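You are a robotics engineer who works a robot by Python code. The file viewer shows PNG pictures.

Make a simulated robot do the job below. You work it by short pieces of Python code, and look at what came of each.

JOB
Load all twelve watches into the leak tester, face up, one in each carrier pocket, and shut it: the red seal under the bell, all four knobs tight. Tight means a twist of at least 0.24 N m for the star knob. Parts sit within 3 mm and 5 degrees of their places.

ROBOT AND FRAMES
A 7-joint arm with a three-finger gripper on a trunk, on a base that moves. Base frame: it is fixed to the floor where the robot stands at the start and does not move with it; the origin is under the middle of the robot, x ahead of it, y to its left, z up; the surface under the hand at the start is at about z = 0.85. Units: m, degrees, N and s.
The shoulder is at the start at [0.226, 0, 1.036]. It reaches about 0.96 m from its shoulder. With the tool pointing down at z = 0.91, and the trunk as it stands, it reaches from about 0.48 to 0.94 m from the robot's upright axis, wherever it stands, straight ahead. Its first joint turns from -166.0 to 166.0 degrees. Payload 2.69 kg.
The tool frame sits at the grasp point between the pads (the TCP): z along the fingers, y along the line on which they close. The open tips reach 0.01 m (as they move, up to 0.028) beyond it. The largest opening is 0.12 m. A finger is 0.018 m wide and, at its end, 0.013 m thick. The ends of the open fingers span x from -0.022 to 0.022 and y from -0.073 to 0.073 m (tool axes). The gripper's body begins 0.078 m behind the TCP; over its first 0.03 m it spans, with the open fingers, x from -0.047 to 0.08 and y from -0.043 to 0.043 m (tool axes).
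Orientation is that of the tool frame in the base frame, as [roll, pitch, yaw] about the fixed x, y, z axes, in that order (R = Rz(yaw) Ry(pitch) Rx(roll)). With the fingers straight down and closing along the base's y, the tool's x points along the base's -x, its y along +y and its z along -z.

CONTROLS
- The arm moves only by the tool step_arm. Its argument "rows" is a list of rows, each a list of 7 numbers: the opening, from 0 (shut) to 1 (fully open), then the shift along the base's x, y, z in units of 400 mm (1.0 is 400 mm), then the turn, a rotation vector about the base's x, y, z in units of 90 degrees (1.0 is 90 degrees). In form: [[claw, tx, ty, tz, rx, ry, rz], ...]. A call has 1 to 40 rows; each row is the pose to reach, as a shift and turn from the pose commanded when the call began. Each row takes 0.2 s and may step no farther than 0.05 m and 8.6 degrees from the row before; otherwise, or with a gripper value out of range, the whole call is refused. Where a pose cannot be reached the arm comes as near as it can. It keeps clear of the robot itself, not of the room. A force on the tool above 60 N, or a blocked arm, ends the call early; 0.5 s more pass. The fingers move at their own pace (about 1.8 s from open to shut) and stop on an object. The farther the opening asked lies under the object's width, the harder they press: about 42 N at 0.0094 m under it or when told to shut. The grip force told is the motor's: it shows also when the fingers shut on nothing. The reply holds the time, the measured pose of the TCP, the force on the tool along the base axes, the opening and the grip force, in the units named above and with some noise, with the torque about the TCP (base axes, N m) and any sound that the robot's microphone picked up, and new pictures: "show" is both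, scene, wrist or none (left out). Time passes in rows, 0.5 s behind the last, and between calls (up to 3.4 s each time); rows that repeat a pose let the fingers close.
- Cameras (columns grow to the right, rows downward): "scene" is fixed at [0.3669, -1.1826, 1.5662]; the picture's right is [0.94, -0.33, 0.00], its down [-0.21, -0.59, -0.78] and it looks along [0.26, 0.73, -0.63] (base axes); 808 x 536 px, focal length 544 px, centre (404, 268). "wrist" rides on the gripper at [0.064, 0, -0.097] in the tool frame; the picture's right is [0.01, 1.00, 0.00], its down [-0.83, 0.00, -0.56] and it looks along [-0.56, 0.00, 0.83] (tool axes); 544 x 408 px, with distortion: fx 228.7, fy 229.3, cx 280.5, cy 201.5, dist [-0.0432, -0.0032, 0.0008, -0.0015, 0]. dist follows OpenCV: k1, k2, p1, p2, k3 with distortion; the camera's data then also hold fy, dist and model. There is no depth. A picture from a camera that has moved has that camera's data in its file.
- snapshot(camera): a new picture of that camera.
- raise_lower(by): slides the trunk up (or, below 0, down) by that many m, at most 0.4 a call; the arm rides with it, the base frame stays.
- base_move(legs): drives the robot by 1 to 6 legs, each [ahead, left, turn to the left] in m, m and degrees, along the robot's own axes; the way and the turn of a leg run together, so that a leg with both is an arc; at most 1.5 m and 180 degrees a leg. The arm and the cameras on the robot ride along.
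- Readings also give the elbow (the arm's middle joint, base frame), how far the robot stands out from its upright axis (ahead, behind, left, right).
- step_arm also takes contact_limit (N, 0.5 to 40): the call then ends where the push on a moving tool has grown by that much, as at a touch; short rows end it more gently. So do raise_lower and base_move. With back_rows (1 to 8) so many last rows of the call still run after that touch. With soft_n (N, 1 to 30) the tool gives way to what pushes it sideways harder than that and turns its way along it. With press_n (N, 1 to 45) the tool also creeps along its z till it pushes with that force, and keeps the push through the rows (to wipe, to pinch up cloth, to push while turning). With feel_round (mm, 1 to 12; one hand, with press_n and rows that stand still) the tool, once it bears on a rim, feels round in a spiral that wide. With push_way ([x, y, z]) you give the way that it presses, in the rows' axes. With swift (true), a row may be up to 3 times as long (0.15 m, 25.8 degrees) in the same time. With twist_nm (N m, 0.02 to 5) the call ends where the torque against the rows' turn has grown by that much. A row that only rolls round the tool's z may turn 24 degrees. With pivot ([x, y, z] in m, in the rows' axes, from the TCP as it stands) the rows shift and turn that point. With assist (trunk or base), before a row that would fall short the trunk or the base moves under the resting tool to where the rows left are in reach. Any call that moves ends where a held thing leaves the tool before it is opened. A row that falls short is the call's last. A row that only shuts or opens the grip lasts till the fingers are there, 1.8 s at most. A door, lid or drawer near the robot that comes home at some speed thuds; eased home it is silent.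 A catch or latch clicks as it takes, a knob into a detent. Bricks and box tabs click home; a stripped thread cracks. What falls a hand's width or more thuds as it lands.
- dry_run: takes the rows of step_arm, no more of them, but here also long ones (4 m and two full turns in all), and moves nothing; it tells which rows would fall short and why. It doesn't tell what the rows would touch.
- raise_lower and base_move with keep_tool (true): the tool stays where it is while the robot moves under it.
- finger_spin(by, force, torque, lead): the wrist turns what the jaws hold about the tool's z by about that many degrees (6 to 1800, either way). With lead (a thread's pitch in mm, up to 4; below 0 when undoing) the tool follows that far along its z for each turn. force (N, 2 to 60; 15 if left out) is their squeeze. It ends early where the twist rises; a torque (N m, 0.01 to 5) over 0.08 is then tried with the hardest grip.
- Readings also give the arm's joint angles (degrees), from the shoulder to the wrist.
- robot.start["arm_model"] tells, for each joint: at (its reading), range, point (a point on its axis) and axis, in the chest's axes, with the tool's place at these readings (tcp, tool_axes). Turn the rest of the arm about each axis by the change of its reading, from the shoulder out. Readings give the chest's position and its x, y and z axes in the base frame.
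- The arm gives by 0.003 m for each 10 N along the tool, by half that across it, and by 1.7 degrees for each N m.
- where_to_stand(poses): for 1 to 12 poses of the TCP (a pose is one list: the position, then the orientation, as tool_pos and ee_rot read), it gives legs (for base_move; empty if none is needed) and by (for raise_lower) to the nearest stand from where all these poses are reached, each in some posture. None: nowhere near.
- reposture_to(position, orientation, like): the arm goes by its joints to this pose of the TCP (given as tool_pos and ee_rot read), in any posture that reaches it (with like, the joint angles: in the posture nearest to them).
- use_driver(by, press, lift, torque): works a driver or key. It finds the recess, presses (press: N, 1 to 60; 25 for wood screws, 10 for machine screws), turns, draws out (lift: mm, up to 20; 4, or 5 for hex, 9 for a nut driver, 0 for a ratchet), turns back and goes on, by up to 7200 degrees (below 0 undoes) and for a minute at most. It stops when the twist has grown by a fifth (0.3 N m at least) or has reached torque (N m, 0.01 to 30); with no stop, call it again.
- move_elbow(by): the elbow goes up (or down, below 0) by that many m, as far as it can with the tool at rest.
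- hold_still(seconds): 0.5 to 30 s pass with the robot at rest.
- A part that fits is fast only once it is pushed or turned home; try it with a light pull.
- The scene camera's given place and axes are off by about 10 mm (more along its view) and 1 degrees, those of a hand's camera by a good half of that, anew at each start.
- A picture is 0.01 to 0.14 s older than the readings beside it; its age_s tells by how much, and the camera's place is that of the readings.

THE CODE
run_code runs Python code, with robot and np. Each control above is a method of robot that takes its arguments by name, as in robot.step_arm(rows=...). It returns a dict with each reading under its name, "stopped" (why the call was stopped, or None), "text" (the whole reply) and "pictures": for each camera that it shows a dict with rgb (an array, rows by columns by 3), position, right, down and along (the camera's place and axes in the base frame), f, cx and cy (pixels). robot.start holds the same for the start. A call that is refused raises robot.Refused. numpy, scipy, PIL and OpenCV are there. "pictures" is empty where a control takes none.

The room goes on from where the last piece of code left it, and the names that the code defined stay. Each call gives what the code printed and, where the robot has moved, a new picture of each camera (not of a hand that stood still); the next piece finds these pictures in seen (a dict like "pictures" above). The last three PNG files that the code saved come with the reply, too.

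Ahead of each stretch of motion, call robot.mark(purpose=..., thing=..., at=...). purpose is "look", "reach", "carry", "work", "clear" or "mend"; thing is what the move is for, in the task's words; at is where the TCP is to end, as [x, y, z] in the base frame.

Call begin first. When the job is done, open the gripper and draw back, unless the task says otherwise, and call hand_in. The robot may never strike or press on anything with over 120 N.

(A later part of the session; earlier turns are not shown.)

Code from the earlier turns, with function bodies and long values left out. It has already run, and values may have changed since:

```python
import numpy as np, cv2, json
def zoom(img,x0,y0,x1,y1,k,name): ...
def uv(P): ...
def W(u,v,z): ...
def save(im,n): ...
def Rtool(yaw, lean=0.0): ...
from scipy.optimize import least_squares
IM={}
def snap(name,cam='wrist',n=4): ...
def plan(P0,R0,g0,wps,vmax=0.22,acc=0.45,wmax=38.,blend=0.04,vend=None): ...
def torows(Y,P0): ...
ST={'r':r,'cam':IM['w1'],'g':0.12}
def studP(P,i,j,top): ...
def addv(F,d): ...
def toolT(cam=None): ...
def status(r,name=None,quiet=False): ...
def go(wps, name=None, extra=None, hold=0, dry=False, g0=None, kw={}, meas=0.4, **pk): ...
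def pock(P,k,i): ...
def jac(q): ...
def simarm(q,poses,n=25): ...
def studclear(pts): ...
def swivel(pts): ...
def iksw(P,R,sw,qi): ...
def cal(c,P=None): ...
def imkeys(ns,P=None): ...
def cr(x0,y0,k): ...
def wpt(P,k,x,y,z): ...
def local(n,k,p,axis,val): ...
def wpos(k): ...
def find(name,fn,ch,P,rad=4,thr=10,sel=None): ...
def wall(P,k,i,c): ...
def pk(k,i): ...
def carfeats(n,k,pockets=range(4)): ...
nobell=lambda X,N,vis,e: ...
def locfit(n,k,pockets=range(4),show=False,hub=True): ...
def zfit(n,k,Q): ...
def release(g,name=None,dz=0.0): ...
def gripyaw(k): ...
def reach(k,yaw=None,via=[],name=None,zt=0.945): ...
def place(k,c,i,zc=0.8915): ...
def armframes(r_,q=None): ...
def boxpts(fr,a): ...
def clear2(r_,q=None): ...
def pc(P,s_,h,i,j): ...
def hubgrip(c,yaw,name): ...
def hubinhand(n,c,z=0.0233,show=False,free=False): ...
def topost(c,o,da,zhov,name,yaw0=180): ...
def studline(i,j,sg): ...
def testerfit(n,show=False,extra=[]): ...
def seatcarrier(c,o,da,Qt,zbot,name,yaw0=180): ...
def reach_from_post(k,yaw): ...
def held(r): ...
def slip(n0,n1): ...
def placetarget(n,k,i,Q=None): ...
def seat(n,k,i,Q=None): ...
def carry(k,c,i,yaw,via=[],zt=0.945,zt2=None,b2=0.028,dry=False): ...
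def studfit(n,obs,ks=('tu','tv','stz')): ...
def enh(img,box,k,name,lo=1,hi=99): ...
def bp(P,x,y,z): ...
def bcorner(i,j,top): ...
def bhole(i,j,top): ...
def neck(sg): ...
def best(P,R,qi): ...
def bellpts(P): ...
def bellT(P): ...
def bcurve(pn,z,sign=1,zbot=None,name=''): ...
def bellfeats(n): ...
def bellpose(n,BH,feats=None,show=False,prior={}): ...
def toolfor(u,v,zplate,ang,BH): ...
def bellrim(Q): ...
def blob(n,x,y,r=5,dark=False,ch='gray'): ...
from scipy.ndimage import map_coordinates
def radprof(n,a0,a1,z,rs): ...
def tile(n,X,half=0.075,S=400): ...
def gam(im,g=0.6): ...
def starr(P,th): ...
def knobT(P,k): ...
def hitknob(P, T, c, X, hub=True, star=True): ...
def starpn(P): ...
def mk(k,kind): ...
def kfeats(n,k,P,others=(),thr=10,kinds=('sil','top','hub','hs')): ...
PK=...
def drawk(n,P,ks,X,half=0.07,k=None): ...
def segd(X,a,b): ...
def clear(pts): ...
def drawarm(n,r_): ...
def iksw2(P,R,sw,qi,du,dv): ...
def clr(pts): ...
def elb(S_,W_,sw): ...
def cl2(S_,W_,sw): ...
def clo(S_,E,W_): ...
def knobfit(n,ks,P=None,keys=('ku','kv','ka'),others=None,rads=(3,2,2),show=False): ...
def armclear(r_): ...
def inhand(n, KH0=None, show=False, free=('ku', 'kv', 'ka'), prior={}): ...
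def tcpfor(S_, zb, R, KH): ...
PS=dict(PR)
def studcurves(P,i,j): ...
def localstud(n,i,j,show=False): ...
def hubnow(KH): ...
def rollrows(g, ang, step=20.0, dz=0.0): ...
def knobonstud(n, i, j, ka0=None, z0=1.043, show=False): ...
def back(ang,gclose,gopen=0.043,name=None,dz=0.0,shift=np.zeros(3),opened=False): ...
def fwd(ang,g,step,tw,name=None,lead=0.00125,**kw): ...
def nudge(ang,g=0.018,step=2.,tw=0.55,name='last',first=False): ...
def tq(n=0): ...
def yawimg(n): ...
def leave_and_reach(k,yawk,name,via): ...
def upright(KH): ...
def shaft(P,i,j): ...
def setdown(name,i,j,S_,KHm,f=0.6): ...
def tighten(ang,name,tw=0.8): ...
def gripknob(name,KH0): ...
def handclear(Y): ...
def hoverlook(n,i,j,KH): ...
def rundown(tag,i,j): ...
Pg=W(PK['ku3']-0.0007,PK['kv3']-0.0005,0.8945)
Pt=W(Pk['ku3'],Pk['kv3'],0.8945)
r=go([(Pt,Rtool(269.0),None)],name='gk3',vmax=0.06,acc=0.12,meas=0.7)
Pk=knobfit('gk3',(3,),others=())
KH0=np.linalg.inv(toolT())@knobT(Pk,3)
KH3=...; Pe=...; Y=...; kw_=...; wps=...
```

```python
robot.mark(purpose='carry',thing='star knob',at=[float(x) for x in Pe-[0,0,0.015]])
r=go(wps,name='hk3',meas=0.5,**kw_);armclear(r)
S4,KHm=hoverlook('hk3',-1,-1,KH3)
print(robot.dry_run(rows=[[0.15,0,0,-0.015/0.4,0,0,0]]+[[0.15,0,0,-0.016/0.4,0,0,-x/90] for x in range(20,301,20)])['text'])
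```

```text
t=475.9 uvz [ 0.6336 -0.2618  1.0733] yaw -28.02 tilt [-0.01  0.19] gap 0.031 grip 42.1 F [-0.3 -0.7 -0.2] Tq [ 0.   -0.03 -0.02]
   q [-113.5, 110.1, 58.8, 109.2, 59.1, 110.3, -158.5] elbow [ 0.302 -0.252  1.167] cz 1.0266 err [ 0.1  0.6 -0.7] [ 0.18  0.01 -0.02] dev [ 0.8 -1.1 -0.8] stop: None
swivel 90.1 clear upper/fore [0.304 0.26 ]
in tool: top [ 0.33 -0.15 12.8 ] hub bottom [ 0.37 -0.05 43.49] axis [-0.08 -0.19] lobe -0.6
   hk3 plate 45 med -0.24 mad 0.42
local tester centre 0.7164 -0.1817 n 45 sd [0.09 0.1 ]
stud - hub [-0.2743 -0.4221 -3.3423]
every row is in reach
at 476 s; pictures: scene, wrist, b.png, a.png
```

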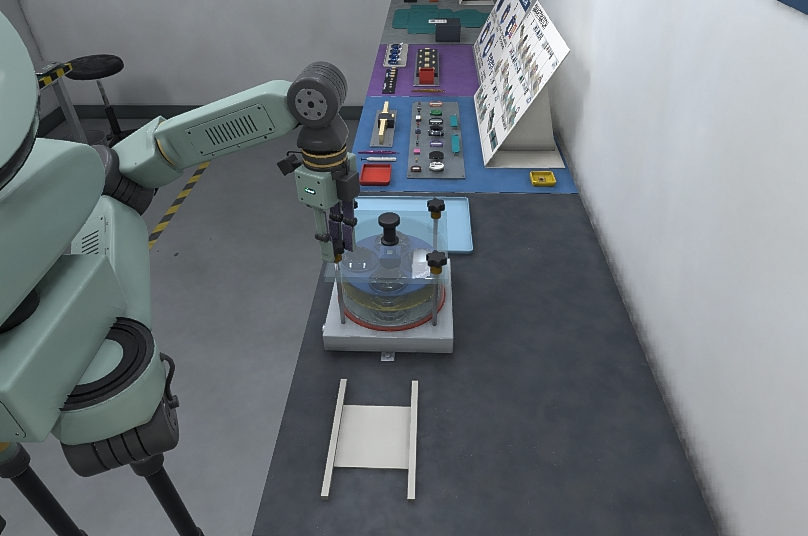

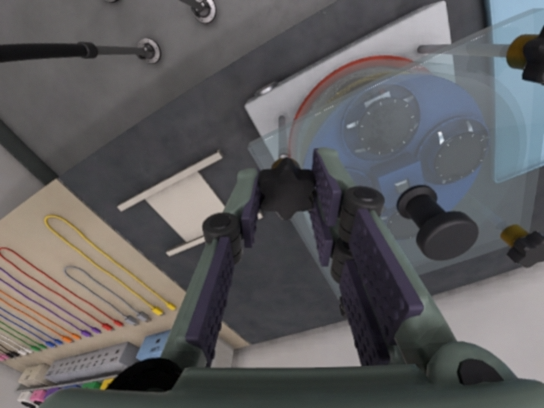

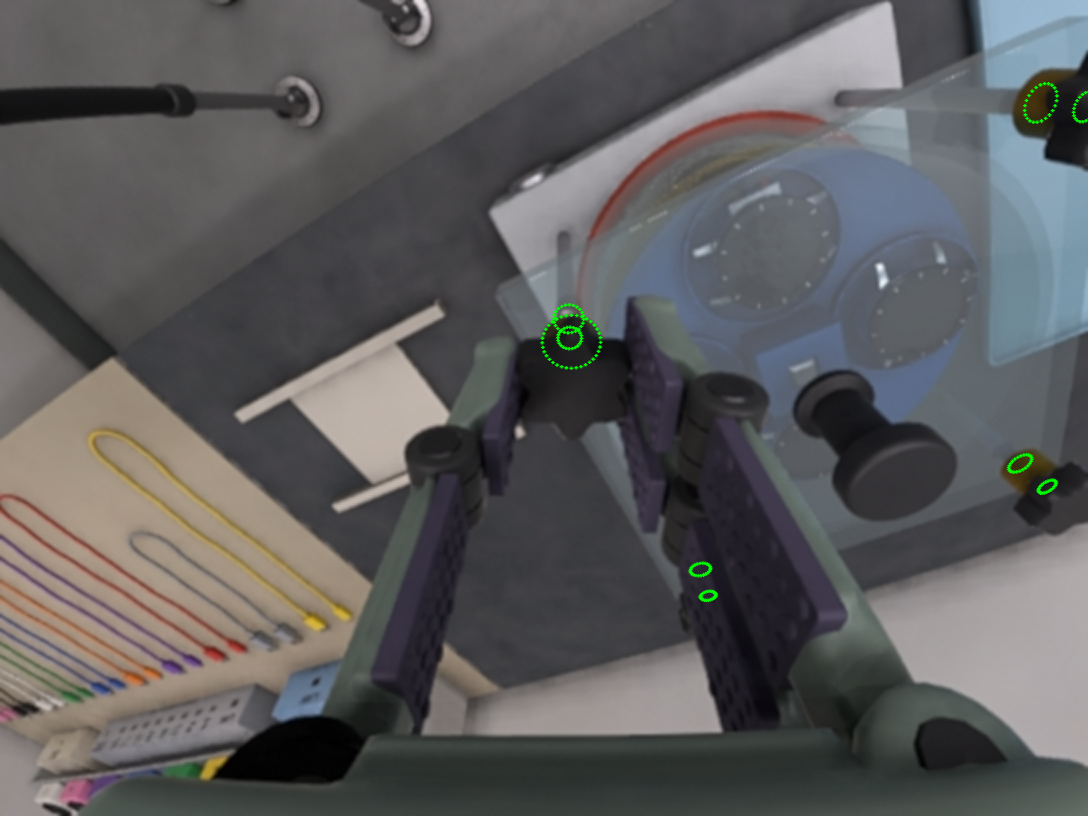

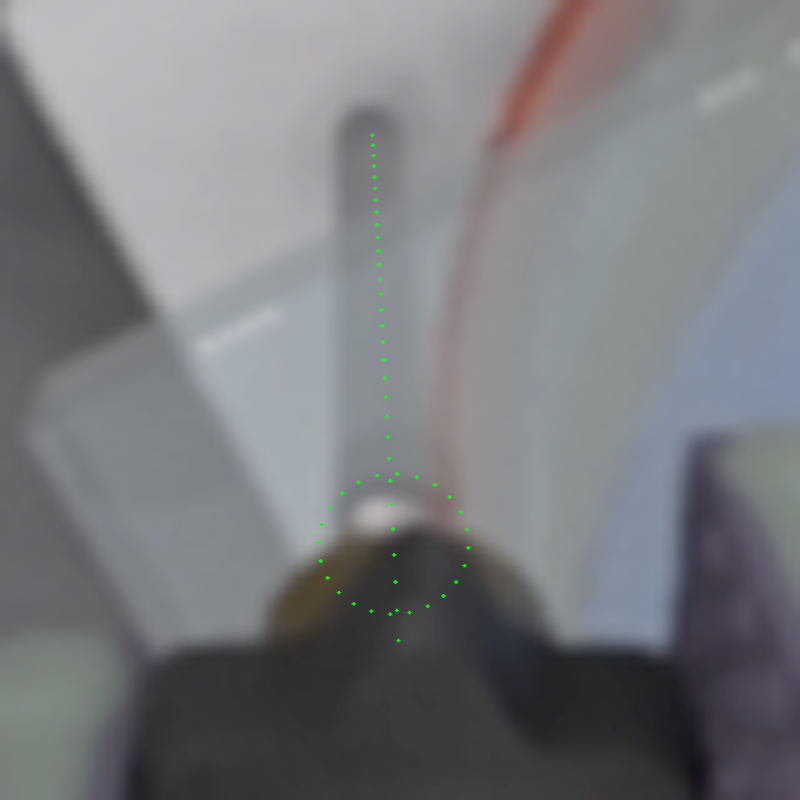

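```python
r,S4b,KHm,d=setdown('pk3',-1,-1,S4+W(0.0003,-0.0005,0),KHm,f=0.7)
if 0.0095<d[2]<0.013 and r['stopped']:
    r=rundown('3',-1,-1)
    IM['k3s']=ST['cam'];knobonstud('k3s',-1,-1);armclear(r)
```

```text
t=478.5 uvz [ 0.6333 -0.263   1.0578] yaw -28.02 tilt [0.06 0.  ] gap 0.031 grip 42.3 F [0.1 0.8 0.7] Tq [-0.04  0.04  0.02]
   q [-114.5, 109.6, 60.5, 111.3, 59.6, 108.0, -158.5] elbow [ 0.294 -0.254  1.164] cz 1.0279 err [-0.4 -0.6  1.3] [-0.18 -0.07  0.  ] dev [ 1.6  0.5 -0.7] stop: stopped in row 10: the force on the tool changed by as much as was asked; the commanded pose now lies on the row's line, as far along as the tool got
   >> stopped in row 10: the force on the tool changed by as much as was asked; the commanded pose now lies on the row's line, as far along as the tool got
in tool: top [ 0.34 -0.16 12.8 ] hub bottom [ 0.38 -0.06 43.49] axis [-0.08 -0.19] lobe -0.8
local tester centre 0.7156 -0.1821 n 30 sd [0.07 0.16]
stud - hub [-0.8025  0.5205 12.1787]
t=482.3 uvz [ 0.6326 -0.2618  1.0568] yaw 31.86 tilt [0.09 0.07] gap 0.031 grip 41.6 F [1.  5.2 4.1] Tq [0.04 0.06 0.  ]
   q [-109.3, 101.3, 55.4, 111.4, 64.6, 116.5, 136.9] elbow [ 0.318 -0.232  1.12 ] cz 1.028 err [-0.7  1.2 -1. ] [-0.01 -0.07 59.88] dev [ 0.8  0.1 -0.3] stop: None
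   turned 300.1 dz -1.0
t=487.4 uvz [ 0.6346 -0.2627  1.0565] yaw -27.96 tilt [0.14 0.13] gap 0.031 grip 21.7 F [0.4 0.1 0.9] Tq [-0.01  0.02  0.05]
   q [-114.8, 110.0, 60.7, 111.4, 59.5, 107.5, -158.3] elbow [ 0.297 -0.258  1.163] cz 1.0266 err [ 2.  -1.  -0.3] [  0.18   0.06 -59.82] dev [-1.2 -0.9 -0.4] stop: None
t=491.2 uvz [ 0.6343 -0.2618  1.0546] yaw 31.72 tilt [0.08 0.25] gap 0.031 grip 21.7 F [ 0.9  2.8 -0.4] Tq [-0.01 -0.03  0.05]
   q [-113.6, 107.8, 59.7, 111.6, 61.0, 109.5, 140.8] elbow [ 0.299 -0.247  1.156] cz 1.0269 err [-0.3  0.9 -1.8] [-0.01 -0.14 59.69] dev [-0.9 -0.1 -0.2] stop: None
   turned 300.3 dz -1.8
t=495.9 uvz [ 0.6348 -0.2629  1.0547] yaw -27.80 tilt [0.06 0.21] gap 0.031 grip 25.0 F [0.2 0.3 1. ] Tq [0.01 0.   0.01]
   q [-115.2, 110.3, 61.3, 111.8, 59.5, 106.8, -158.2] elbow [ 0.294 -0.254  1.169] cz 1.0284 err [ 0.5 -1.   0.1] [  0.03   0.26 -59.52] dev [-1.1  0.1 -0.6] stop: None
t=499.7 uvz [ 0.6332 -0.2617  1.0546] yaw 31.99 tilt [-0.06  0.29] gap 0.031 grip 25.2 F [1.1 2.5 0. ] Tq [0.   0.   0.05]
   q [-114.2, 108.7, 60.3, 111.7, 60.5, 108.6, 141.1] elbow [ 0.297 -0.251  1.16 ] cz 1.0276 err [-1.7  1.2 -0.1] [ 0.08 -0.16 59.79] dev [ 1.6  0.1 -0.4] stop: None
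   turned 300.2 dz -0.1
t=504.4 uvz [ 0.6344 -0.2627  1.0554] yaw -28.06 tilt [ 0.05 -0.1 ] gap 0.031 grip 25.4 F [-0.3  0.4 -0.1] Tq [-0.09 -0.    0.03]
   q [-114.7, 109.4, 60.9, 111.7, 59.8, 107.6, -158.4] elbow [ 0.298 -0.255  1.165] cz 1.0297 err [ 1.3 -0.9  0.8] [ -0.36   0.   -60.05] dev [ 0.  -0.6 -1.9] stop: None
t=508.2 uvz [ 0.6343 -0.2616  1.0528] yaw 31.86 tilt [0.22 0.08] gap 0.031 grip 24.9 F [1.  2.4 0.8] Tq [0.04 0.03 0.03]
   q [-113.7, 107.5, 59.8, 111.8, 61.1, 109.3, 140.7] elbow [ 0.299 -0.247  1.155] cz 1.0269 err [-0.1  1.1 -2.6] [ 0.01 -0.14 59.92] dev [-0.1 -0.   1. ] stop: None
   turned 300.1 dz -2.6
t=512.9 uvz [ 0.6341 -0.2636  1.052 ] yaw -27.93 tilt [0.1  0.19] gap 0.031 grip 24.7 F [-0.4  2.   0.7] Tq [ 0.01 -0.04  0.03]
   q [-115.3, 110.2, 61.3, 112.0, 59.5, 106.7, -158.1] elbow [ 0.293 -0.257  1.169] cz 1.0264 err [-0.2 -2.  -0.8] [  0.27   0.25 -59.79] dev [-0.3 -0.1  0.5] stop: None
t=519.7 uvz [ 0.6329 -0.2626  1.0517] yaw 76.21 tilt [-0.3  0.1] gap 0.031 grip 24.9 F [-1.   0.5 -0.6] Tq [-0.18 -0.18 -0.28]
   q [-114.7, 109.2, 61.2, 112.0, 60.2, 107.7, 97.3] elbow [ 0.298 -0.253  1.166] cz 1.0286 err [-1.2  1.  -0.3] [  0.12   0.01 104.14] dev [0.2 0.6 0.4] stop: stopped in row 31: the torque grew by the amount asked; the commanded pose is now the measured one
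   >> stopped in row 31: the torque grew by the amount asked; the commanded pose is now the measured one
   turned 255.9 of 300
total 1456.5840784121042 TCP dz -6.091518408727126
local tester centre 0.7149 -0.1827 n 38 sd [0.16 0.08]
knob top z 1.0402, hub over plate -1.5 mm off stud [1.6 0.6] in tool [-0.2 -0.1 11.6] lobe vs tool 0.1 n 69
swivel 88.7 clear upper/fore [0.307 0.245]
at 520 s; pictures: scene, wrist
```

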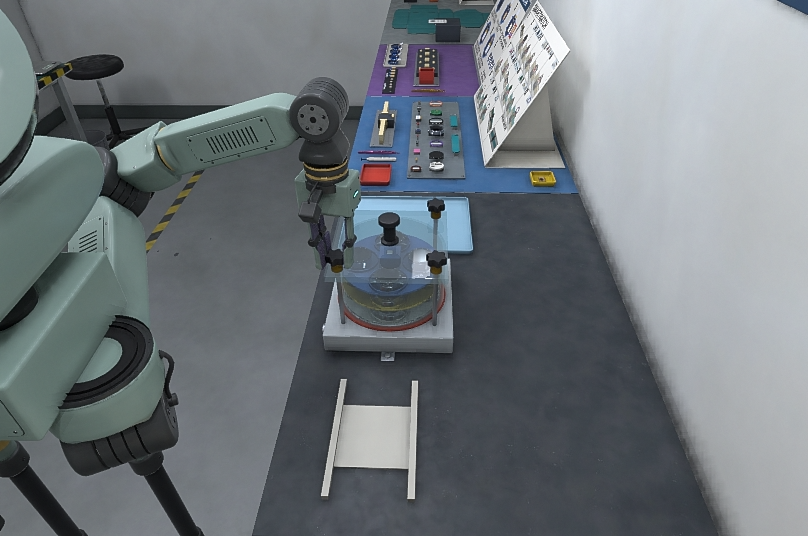

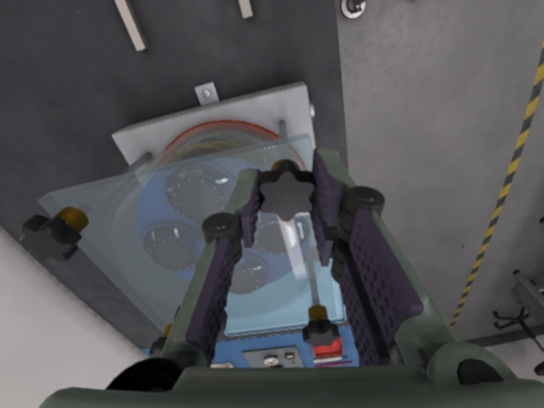

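```python
r=nudge(5,g=0.0245,step=1.7,tw=1.4,name='n3a')
for n in('k3s','n3a'):
    Q_,K_=knobonstud(n,-1,-1);print(n,'knob angle %.2f'%(np.degrees(Q_['kah'])%60))
```

```text
t=520.6 uvz [ 0.6329 -0.2623  1.0518] yaw 72.82 tilt [-0.18  0.14] gap 0.031 grip 24.7 F [ 1.2 -0.8  0.1] Tq [-0.07 -0.07  0.48]
   q [-114.3, 108.4, 60.7, 112.0, 60.7, 108.4, 100.3] elbow [ 0.295 -0.255  1.161] cz 1.0285 err [0.  0.3 0.1] [ 0.02 -0.11 -3.39] dev [-0.4  0.8  0.6] stop: None
   turned 3.4 torque z 0.48 
local tester centre 0.7149 -0.1827 n 38 sd [0.16 0.08]
knob top z 1.0402, hub over plate -1.5 mm off stud [1.6 0.6] in tool [-0.2 -0.1 11.6] lobe vs tool 0.1 n 69
k3s knob angle 16.35
local tester centre 0.7158 -0.1825 n 31 sd [0.17 0.11]
knob top z 1.0405, hub over plate -1.2 mm off stud [0.7 0.5] in tool [-0.1 -0.1 11.3] lobe vs tool 0.2 n 68
n3a knob angle 13.05
at 521 s; pictures: scene, wrist
```

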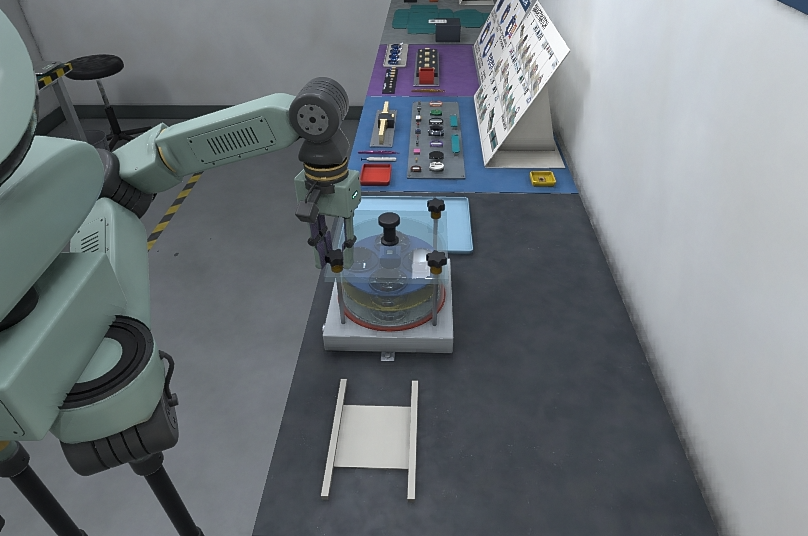

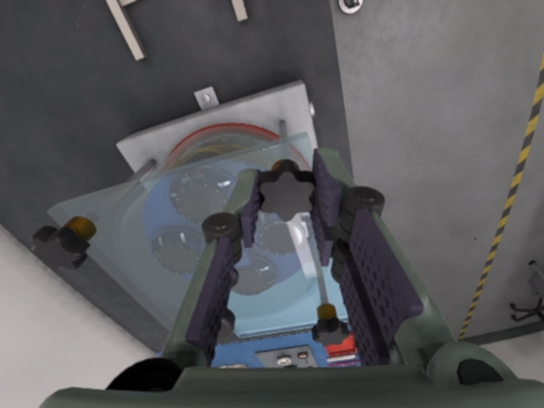

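```python
snap('sZ','scene',16)
def shiftof(a,b,box):
    x0,y0,x1,y1=box;A=cv2.GaussianBlur(IM[a]['rgb'].astype(np.float32).mean(2),(0,0),0.8);B=cv2.GaussianBlur(IM[b]['rgb'].astype(np.float32).mean(2),(0,0),0.8)
    yy,xx=np.mgrid[y0:y1,x0:x1]
    def f(p): return (map_coordinates(B,[yy+p[1],xx+p[0]],order=3)*p[2]+p[3]-A[y0:y1,x0:x1]).ravel()
    return least_squares(f,[0.01,0.01,1,0],loss='soft_l1',f_scale=2).x[:2].round(3)
for a in('sK','sK3','sK4'):
    print(a,'handle cap',shiftof(a,'sZ',(376,207,404,228)),'flange',shiftof(a,'sZ',(378,232,402,250)),'plate front',shiftof(a,'sZ',(350,272,410,288)),'seal',shiftof(a,'sZ',(360,320,420,336)),'base',shiftof(a,'sZ',(370,344,410,366)),'tray',shiftof(a,'sZ',(525,165,560,190)))
zoom(IM['sZ']['rgb'],290,170,490,380,5,'a.png')
```

```text
sK handle cap [0.072 0.004] flange [0.029 0.009] plate front [0.011 0.01 ] seal [ 0.026 -0.033] base [-0.027 -0.013] tray [0.007 0.005]
sK3 handle cap [0.054 0.006] flange [0.028 0.009] plate front [0.013 0.014] seal [ 0.275 -0.019] base [-0.054 -0.023] tray [0.008 0.007]
sK4 handle cap [0.059 0.007] flange [0.028 0.008] plate front [0.01  0.014] seal [ 0.046 -0.011] base [-0.045 -0.002] tray [0.009 0.008]
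at 521 s; pictures: a.png
```

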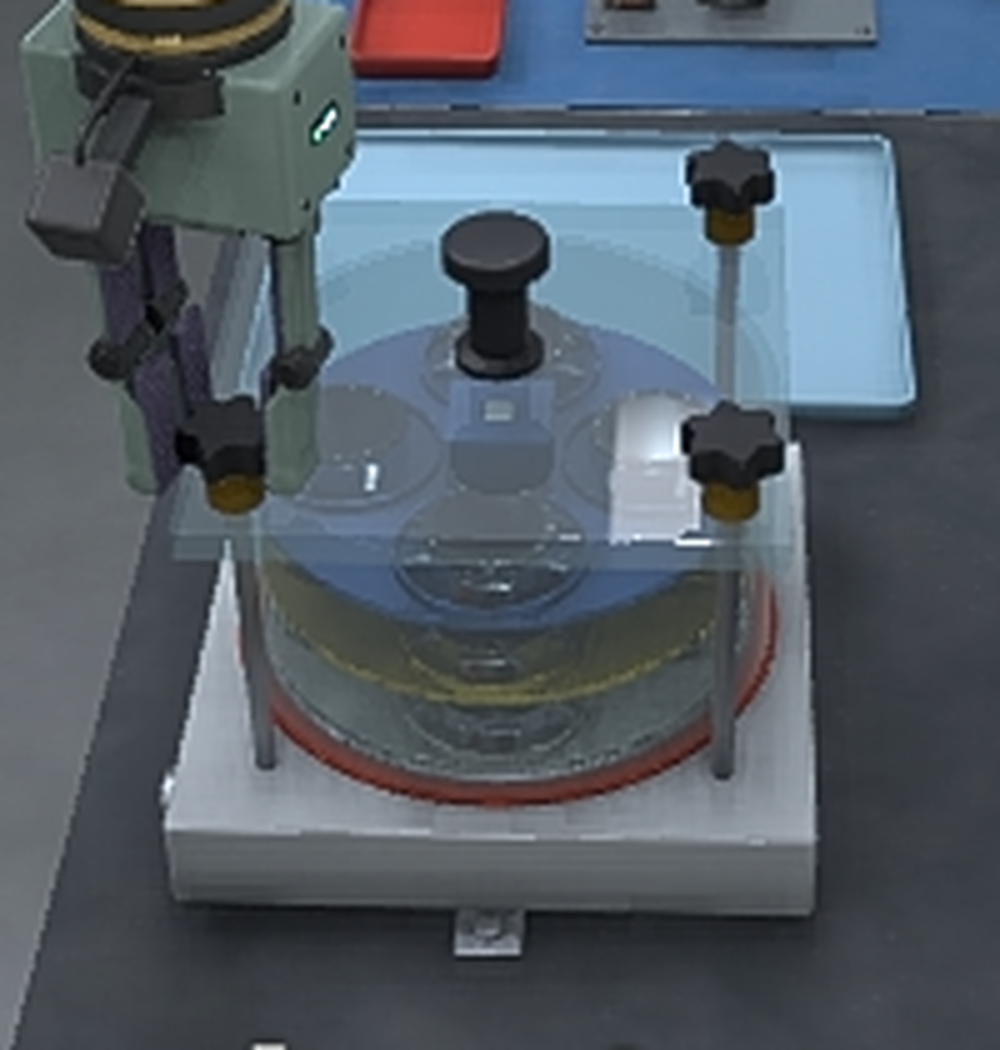

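```python
T=toolT();P0=T[:3,3].copy();ST['C']=T.copy()
Pend=W(0.665,-0.44,1.09)
wps=[(np.array([P0[0],P0[1],1.09]),None,0.05),(Pend,None,0.12)]
Y=plan(P0,T[:3,:3],0.046,wps,vmax=0.16,acc=0.3,blend=0.012)
rows=[[0.046/0.12,0,0,0,0,0,0]]+torows(Y,P0)
dr=robot.dry_run(rows=rows)['text'];print(dr)
for y in Y: print(uv(y[:3]).round(3),round(y[6],3))
if 'every row' in dr:
    robot.mark(purpose='clear',thing='star knob',at=[float(x) for x in Pend])
    r=robot.step_arm(rows=rows);ST['g']=0.12;ST['C']=addv(T,np.r_[Y[-1,:3]-P0,Y[-1,3:6]]);status(r,'end');armclear(r)
    snap('sEnd','scene',12);zoom(IM['sEnd']['rgb'],290,170,490,380,5,'a.png')
    save(gam(cv2.resize(IM['end']['rgb'],None,fx=3,fy=3,interpolation=cv2.INTER_CUBIC),0.8),'b.png')
```

```text
every row is in reach
[ 0.633 -0.262  1.057] 0.047
[ 0.633 -0.262  1.073] 0.048
[ 0.635 -0.276  1.09 ] 0.055
[ 0.641 -0.305  1.09 ] 0.067
[ 0.646 -0.335  1.09 ] 0.078
[ 0.651 -0.364  1.09 ] 0.09
[ 0.657 -0.393  1.09 ] 0.102
[ 0.661 -0.419  1.09 ] 0.112
[ 0.664 -0.434  1.09 ] 0.118
[ 0.665 -0.44   1.09 ] 0.12
t=523.7 uvz [ 0.666  -0.4407  1.09  ] yaw 71.91 tilt [-0.45  0.14] gap 0.12 grip 0.0 F [ 0.8  0.6 -0.5] Tq [ 0.03 -0.01  0.01]
   q [-95.3, 111.2, 48.3, 121.2, 47.6, 110.5, 66.6] elbow [ 0.402 -0.24   1.18 ] cz 1.0275 err [ 1.  -0.7 -0. ] [-0.01  0.27 -0.9 ] dev [-0.7 -0.2  1.1] stop: None
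swivel 89.1 clear upper/fore [0.251 0.251]
at 524 s; pictures: scene, wrist, a.png, b.png
```

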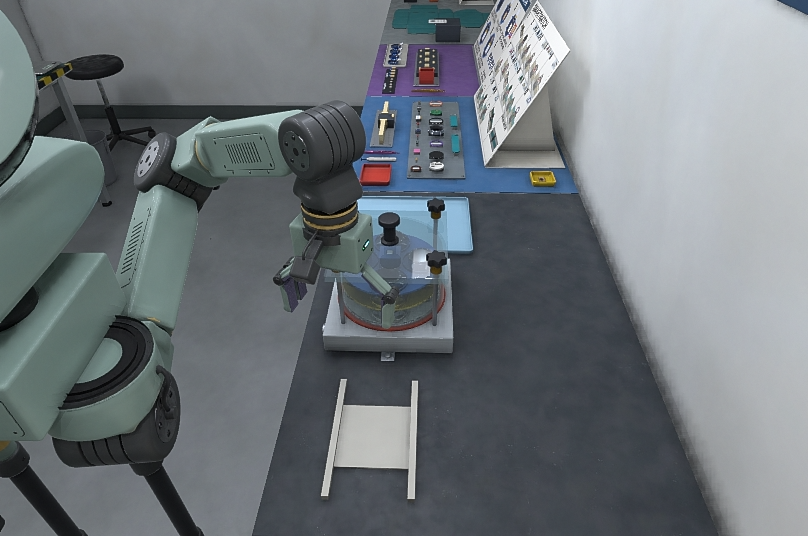

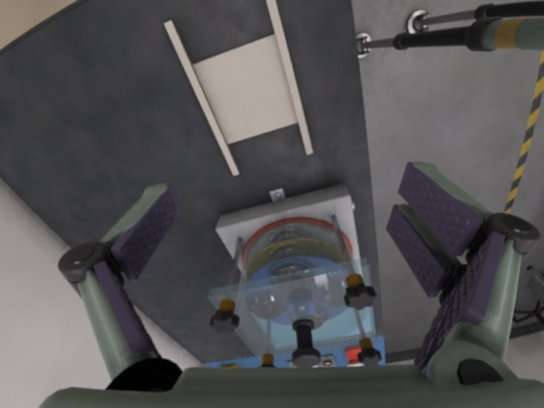

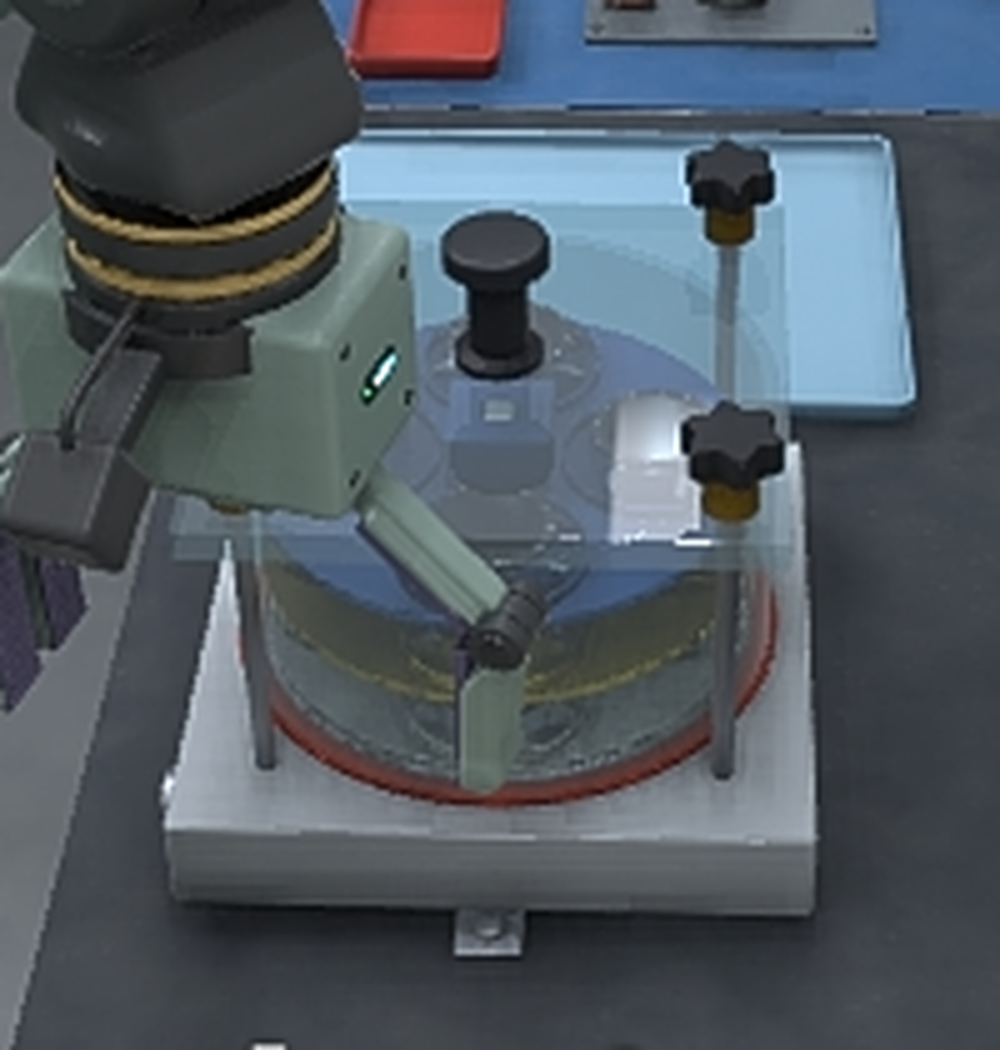

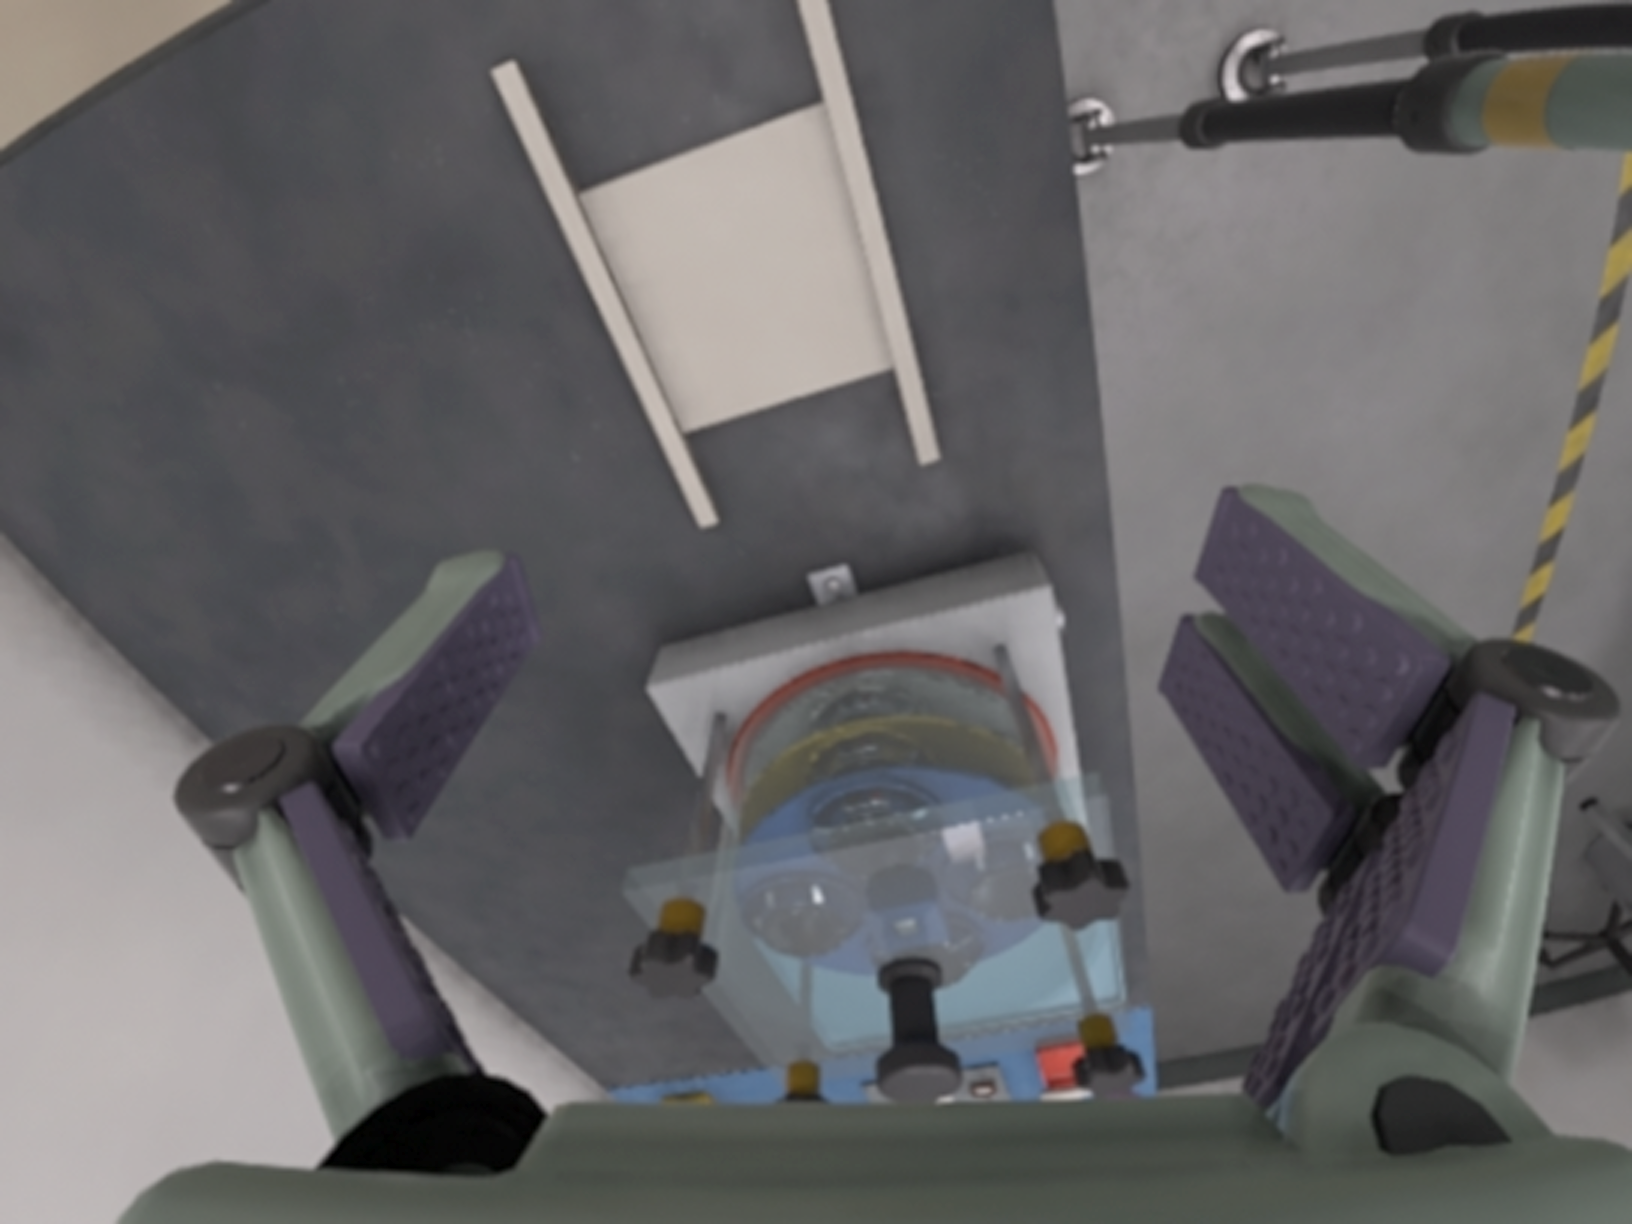

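Request:
hand_in()

```text
Handed in.
```

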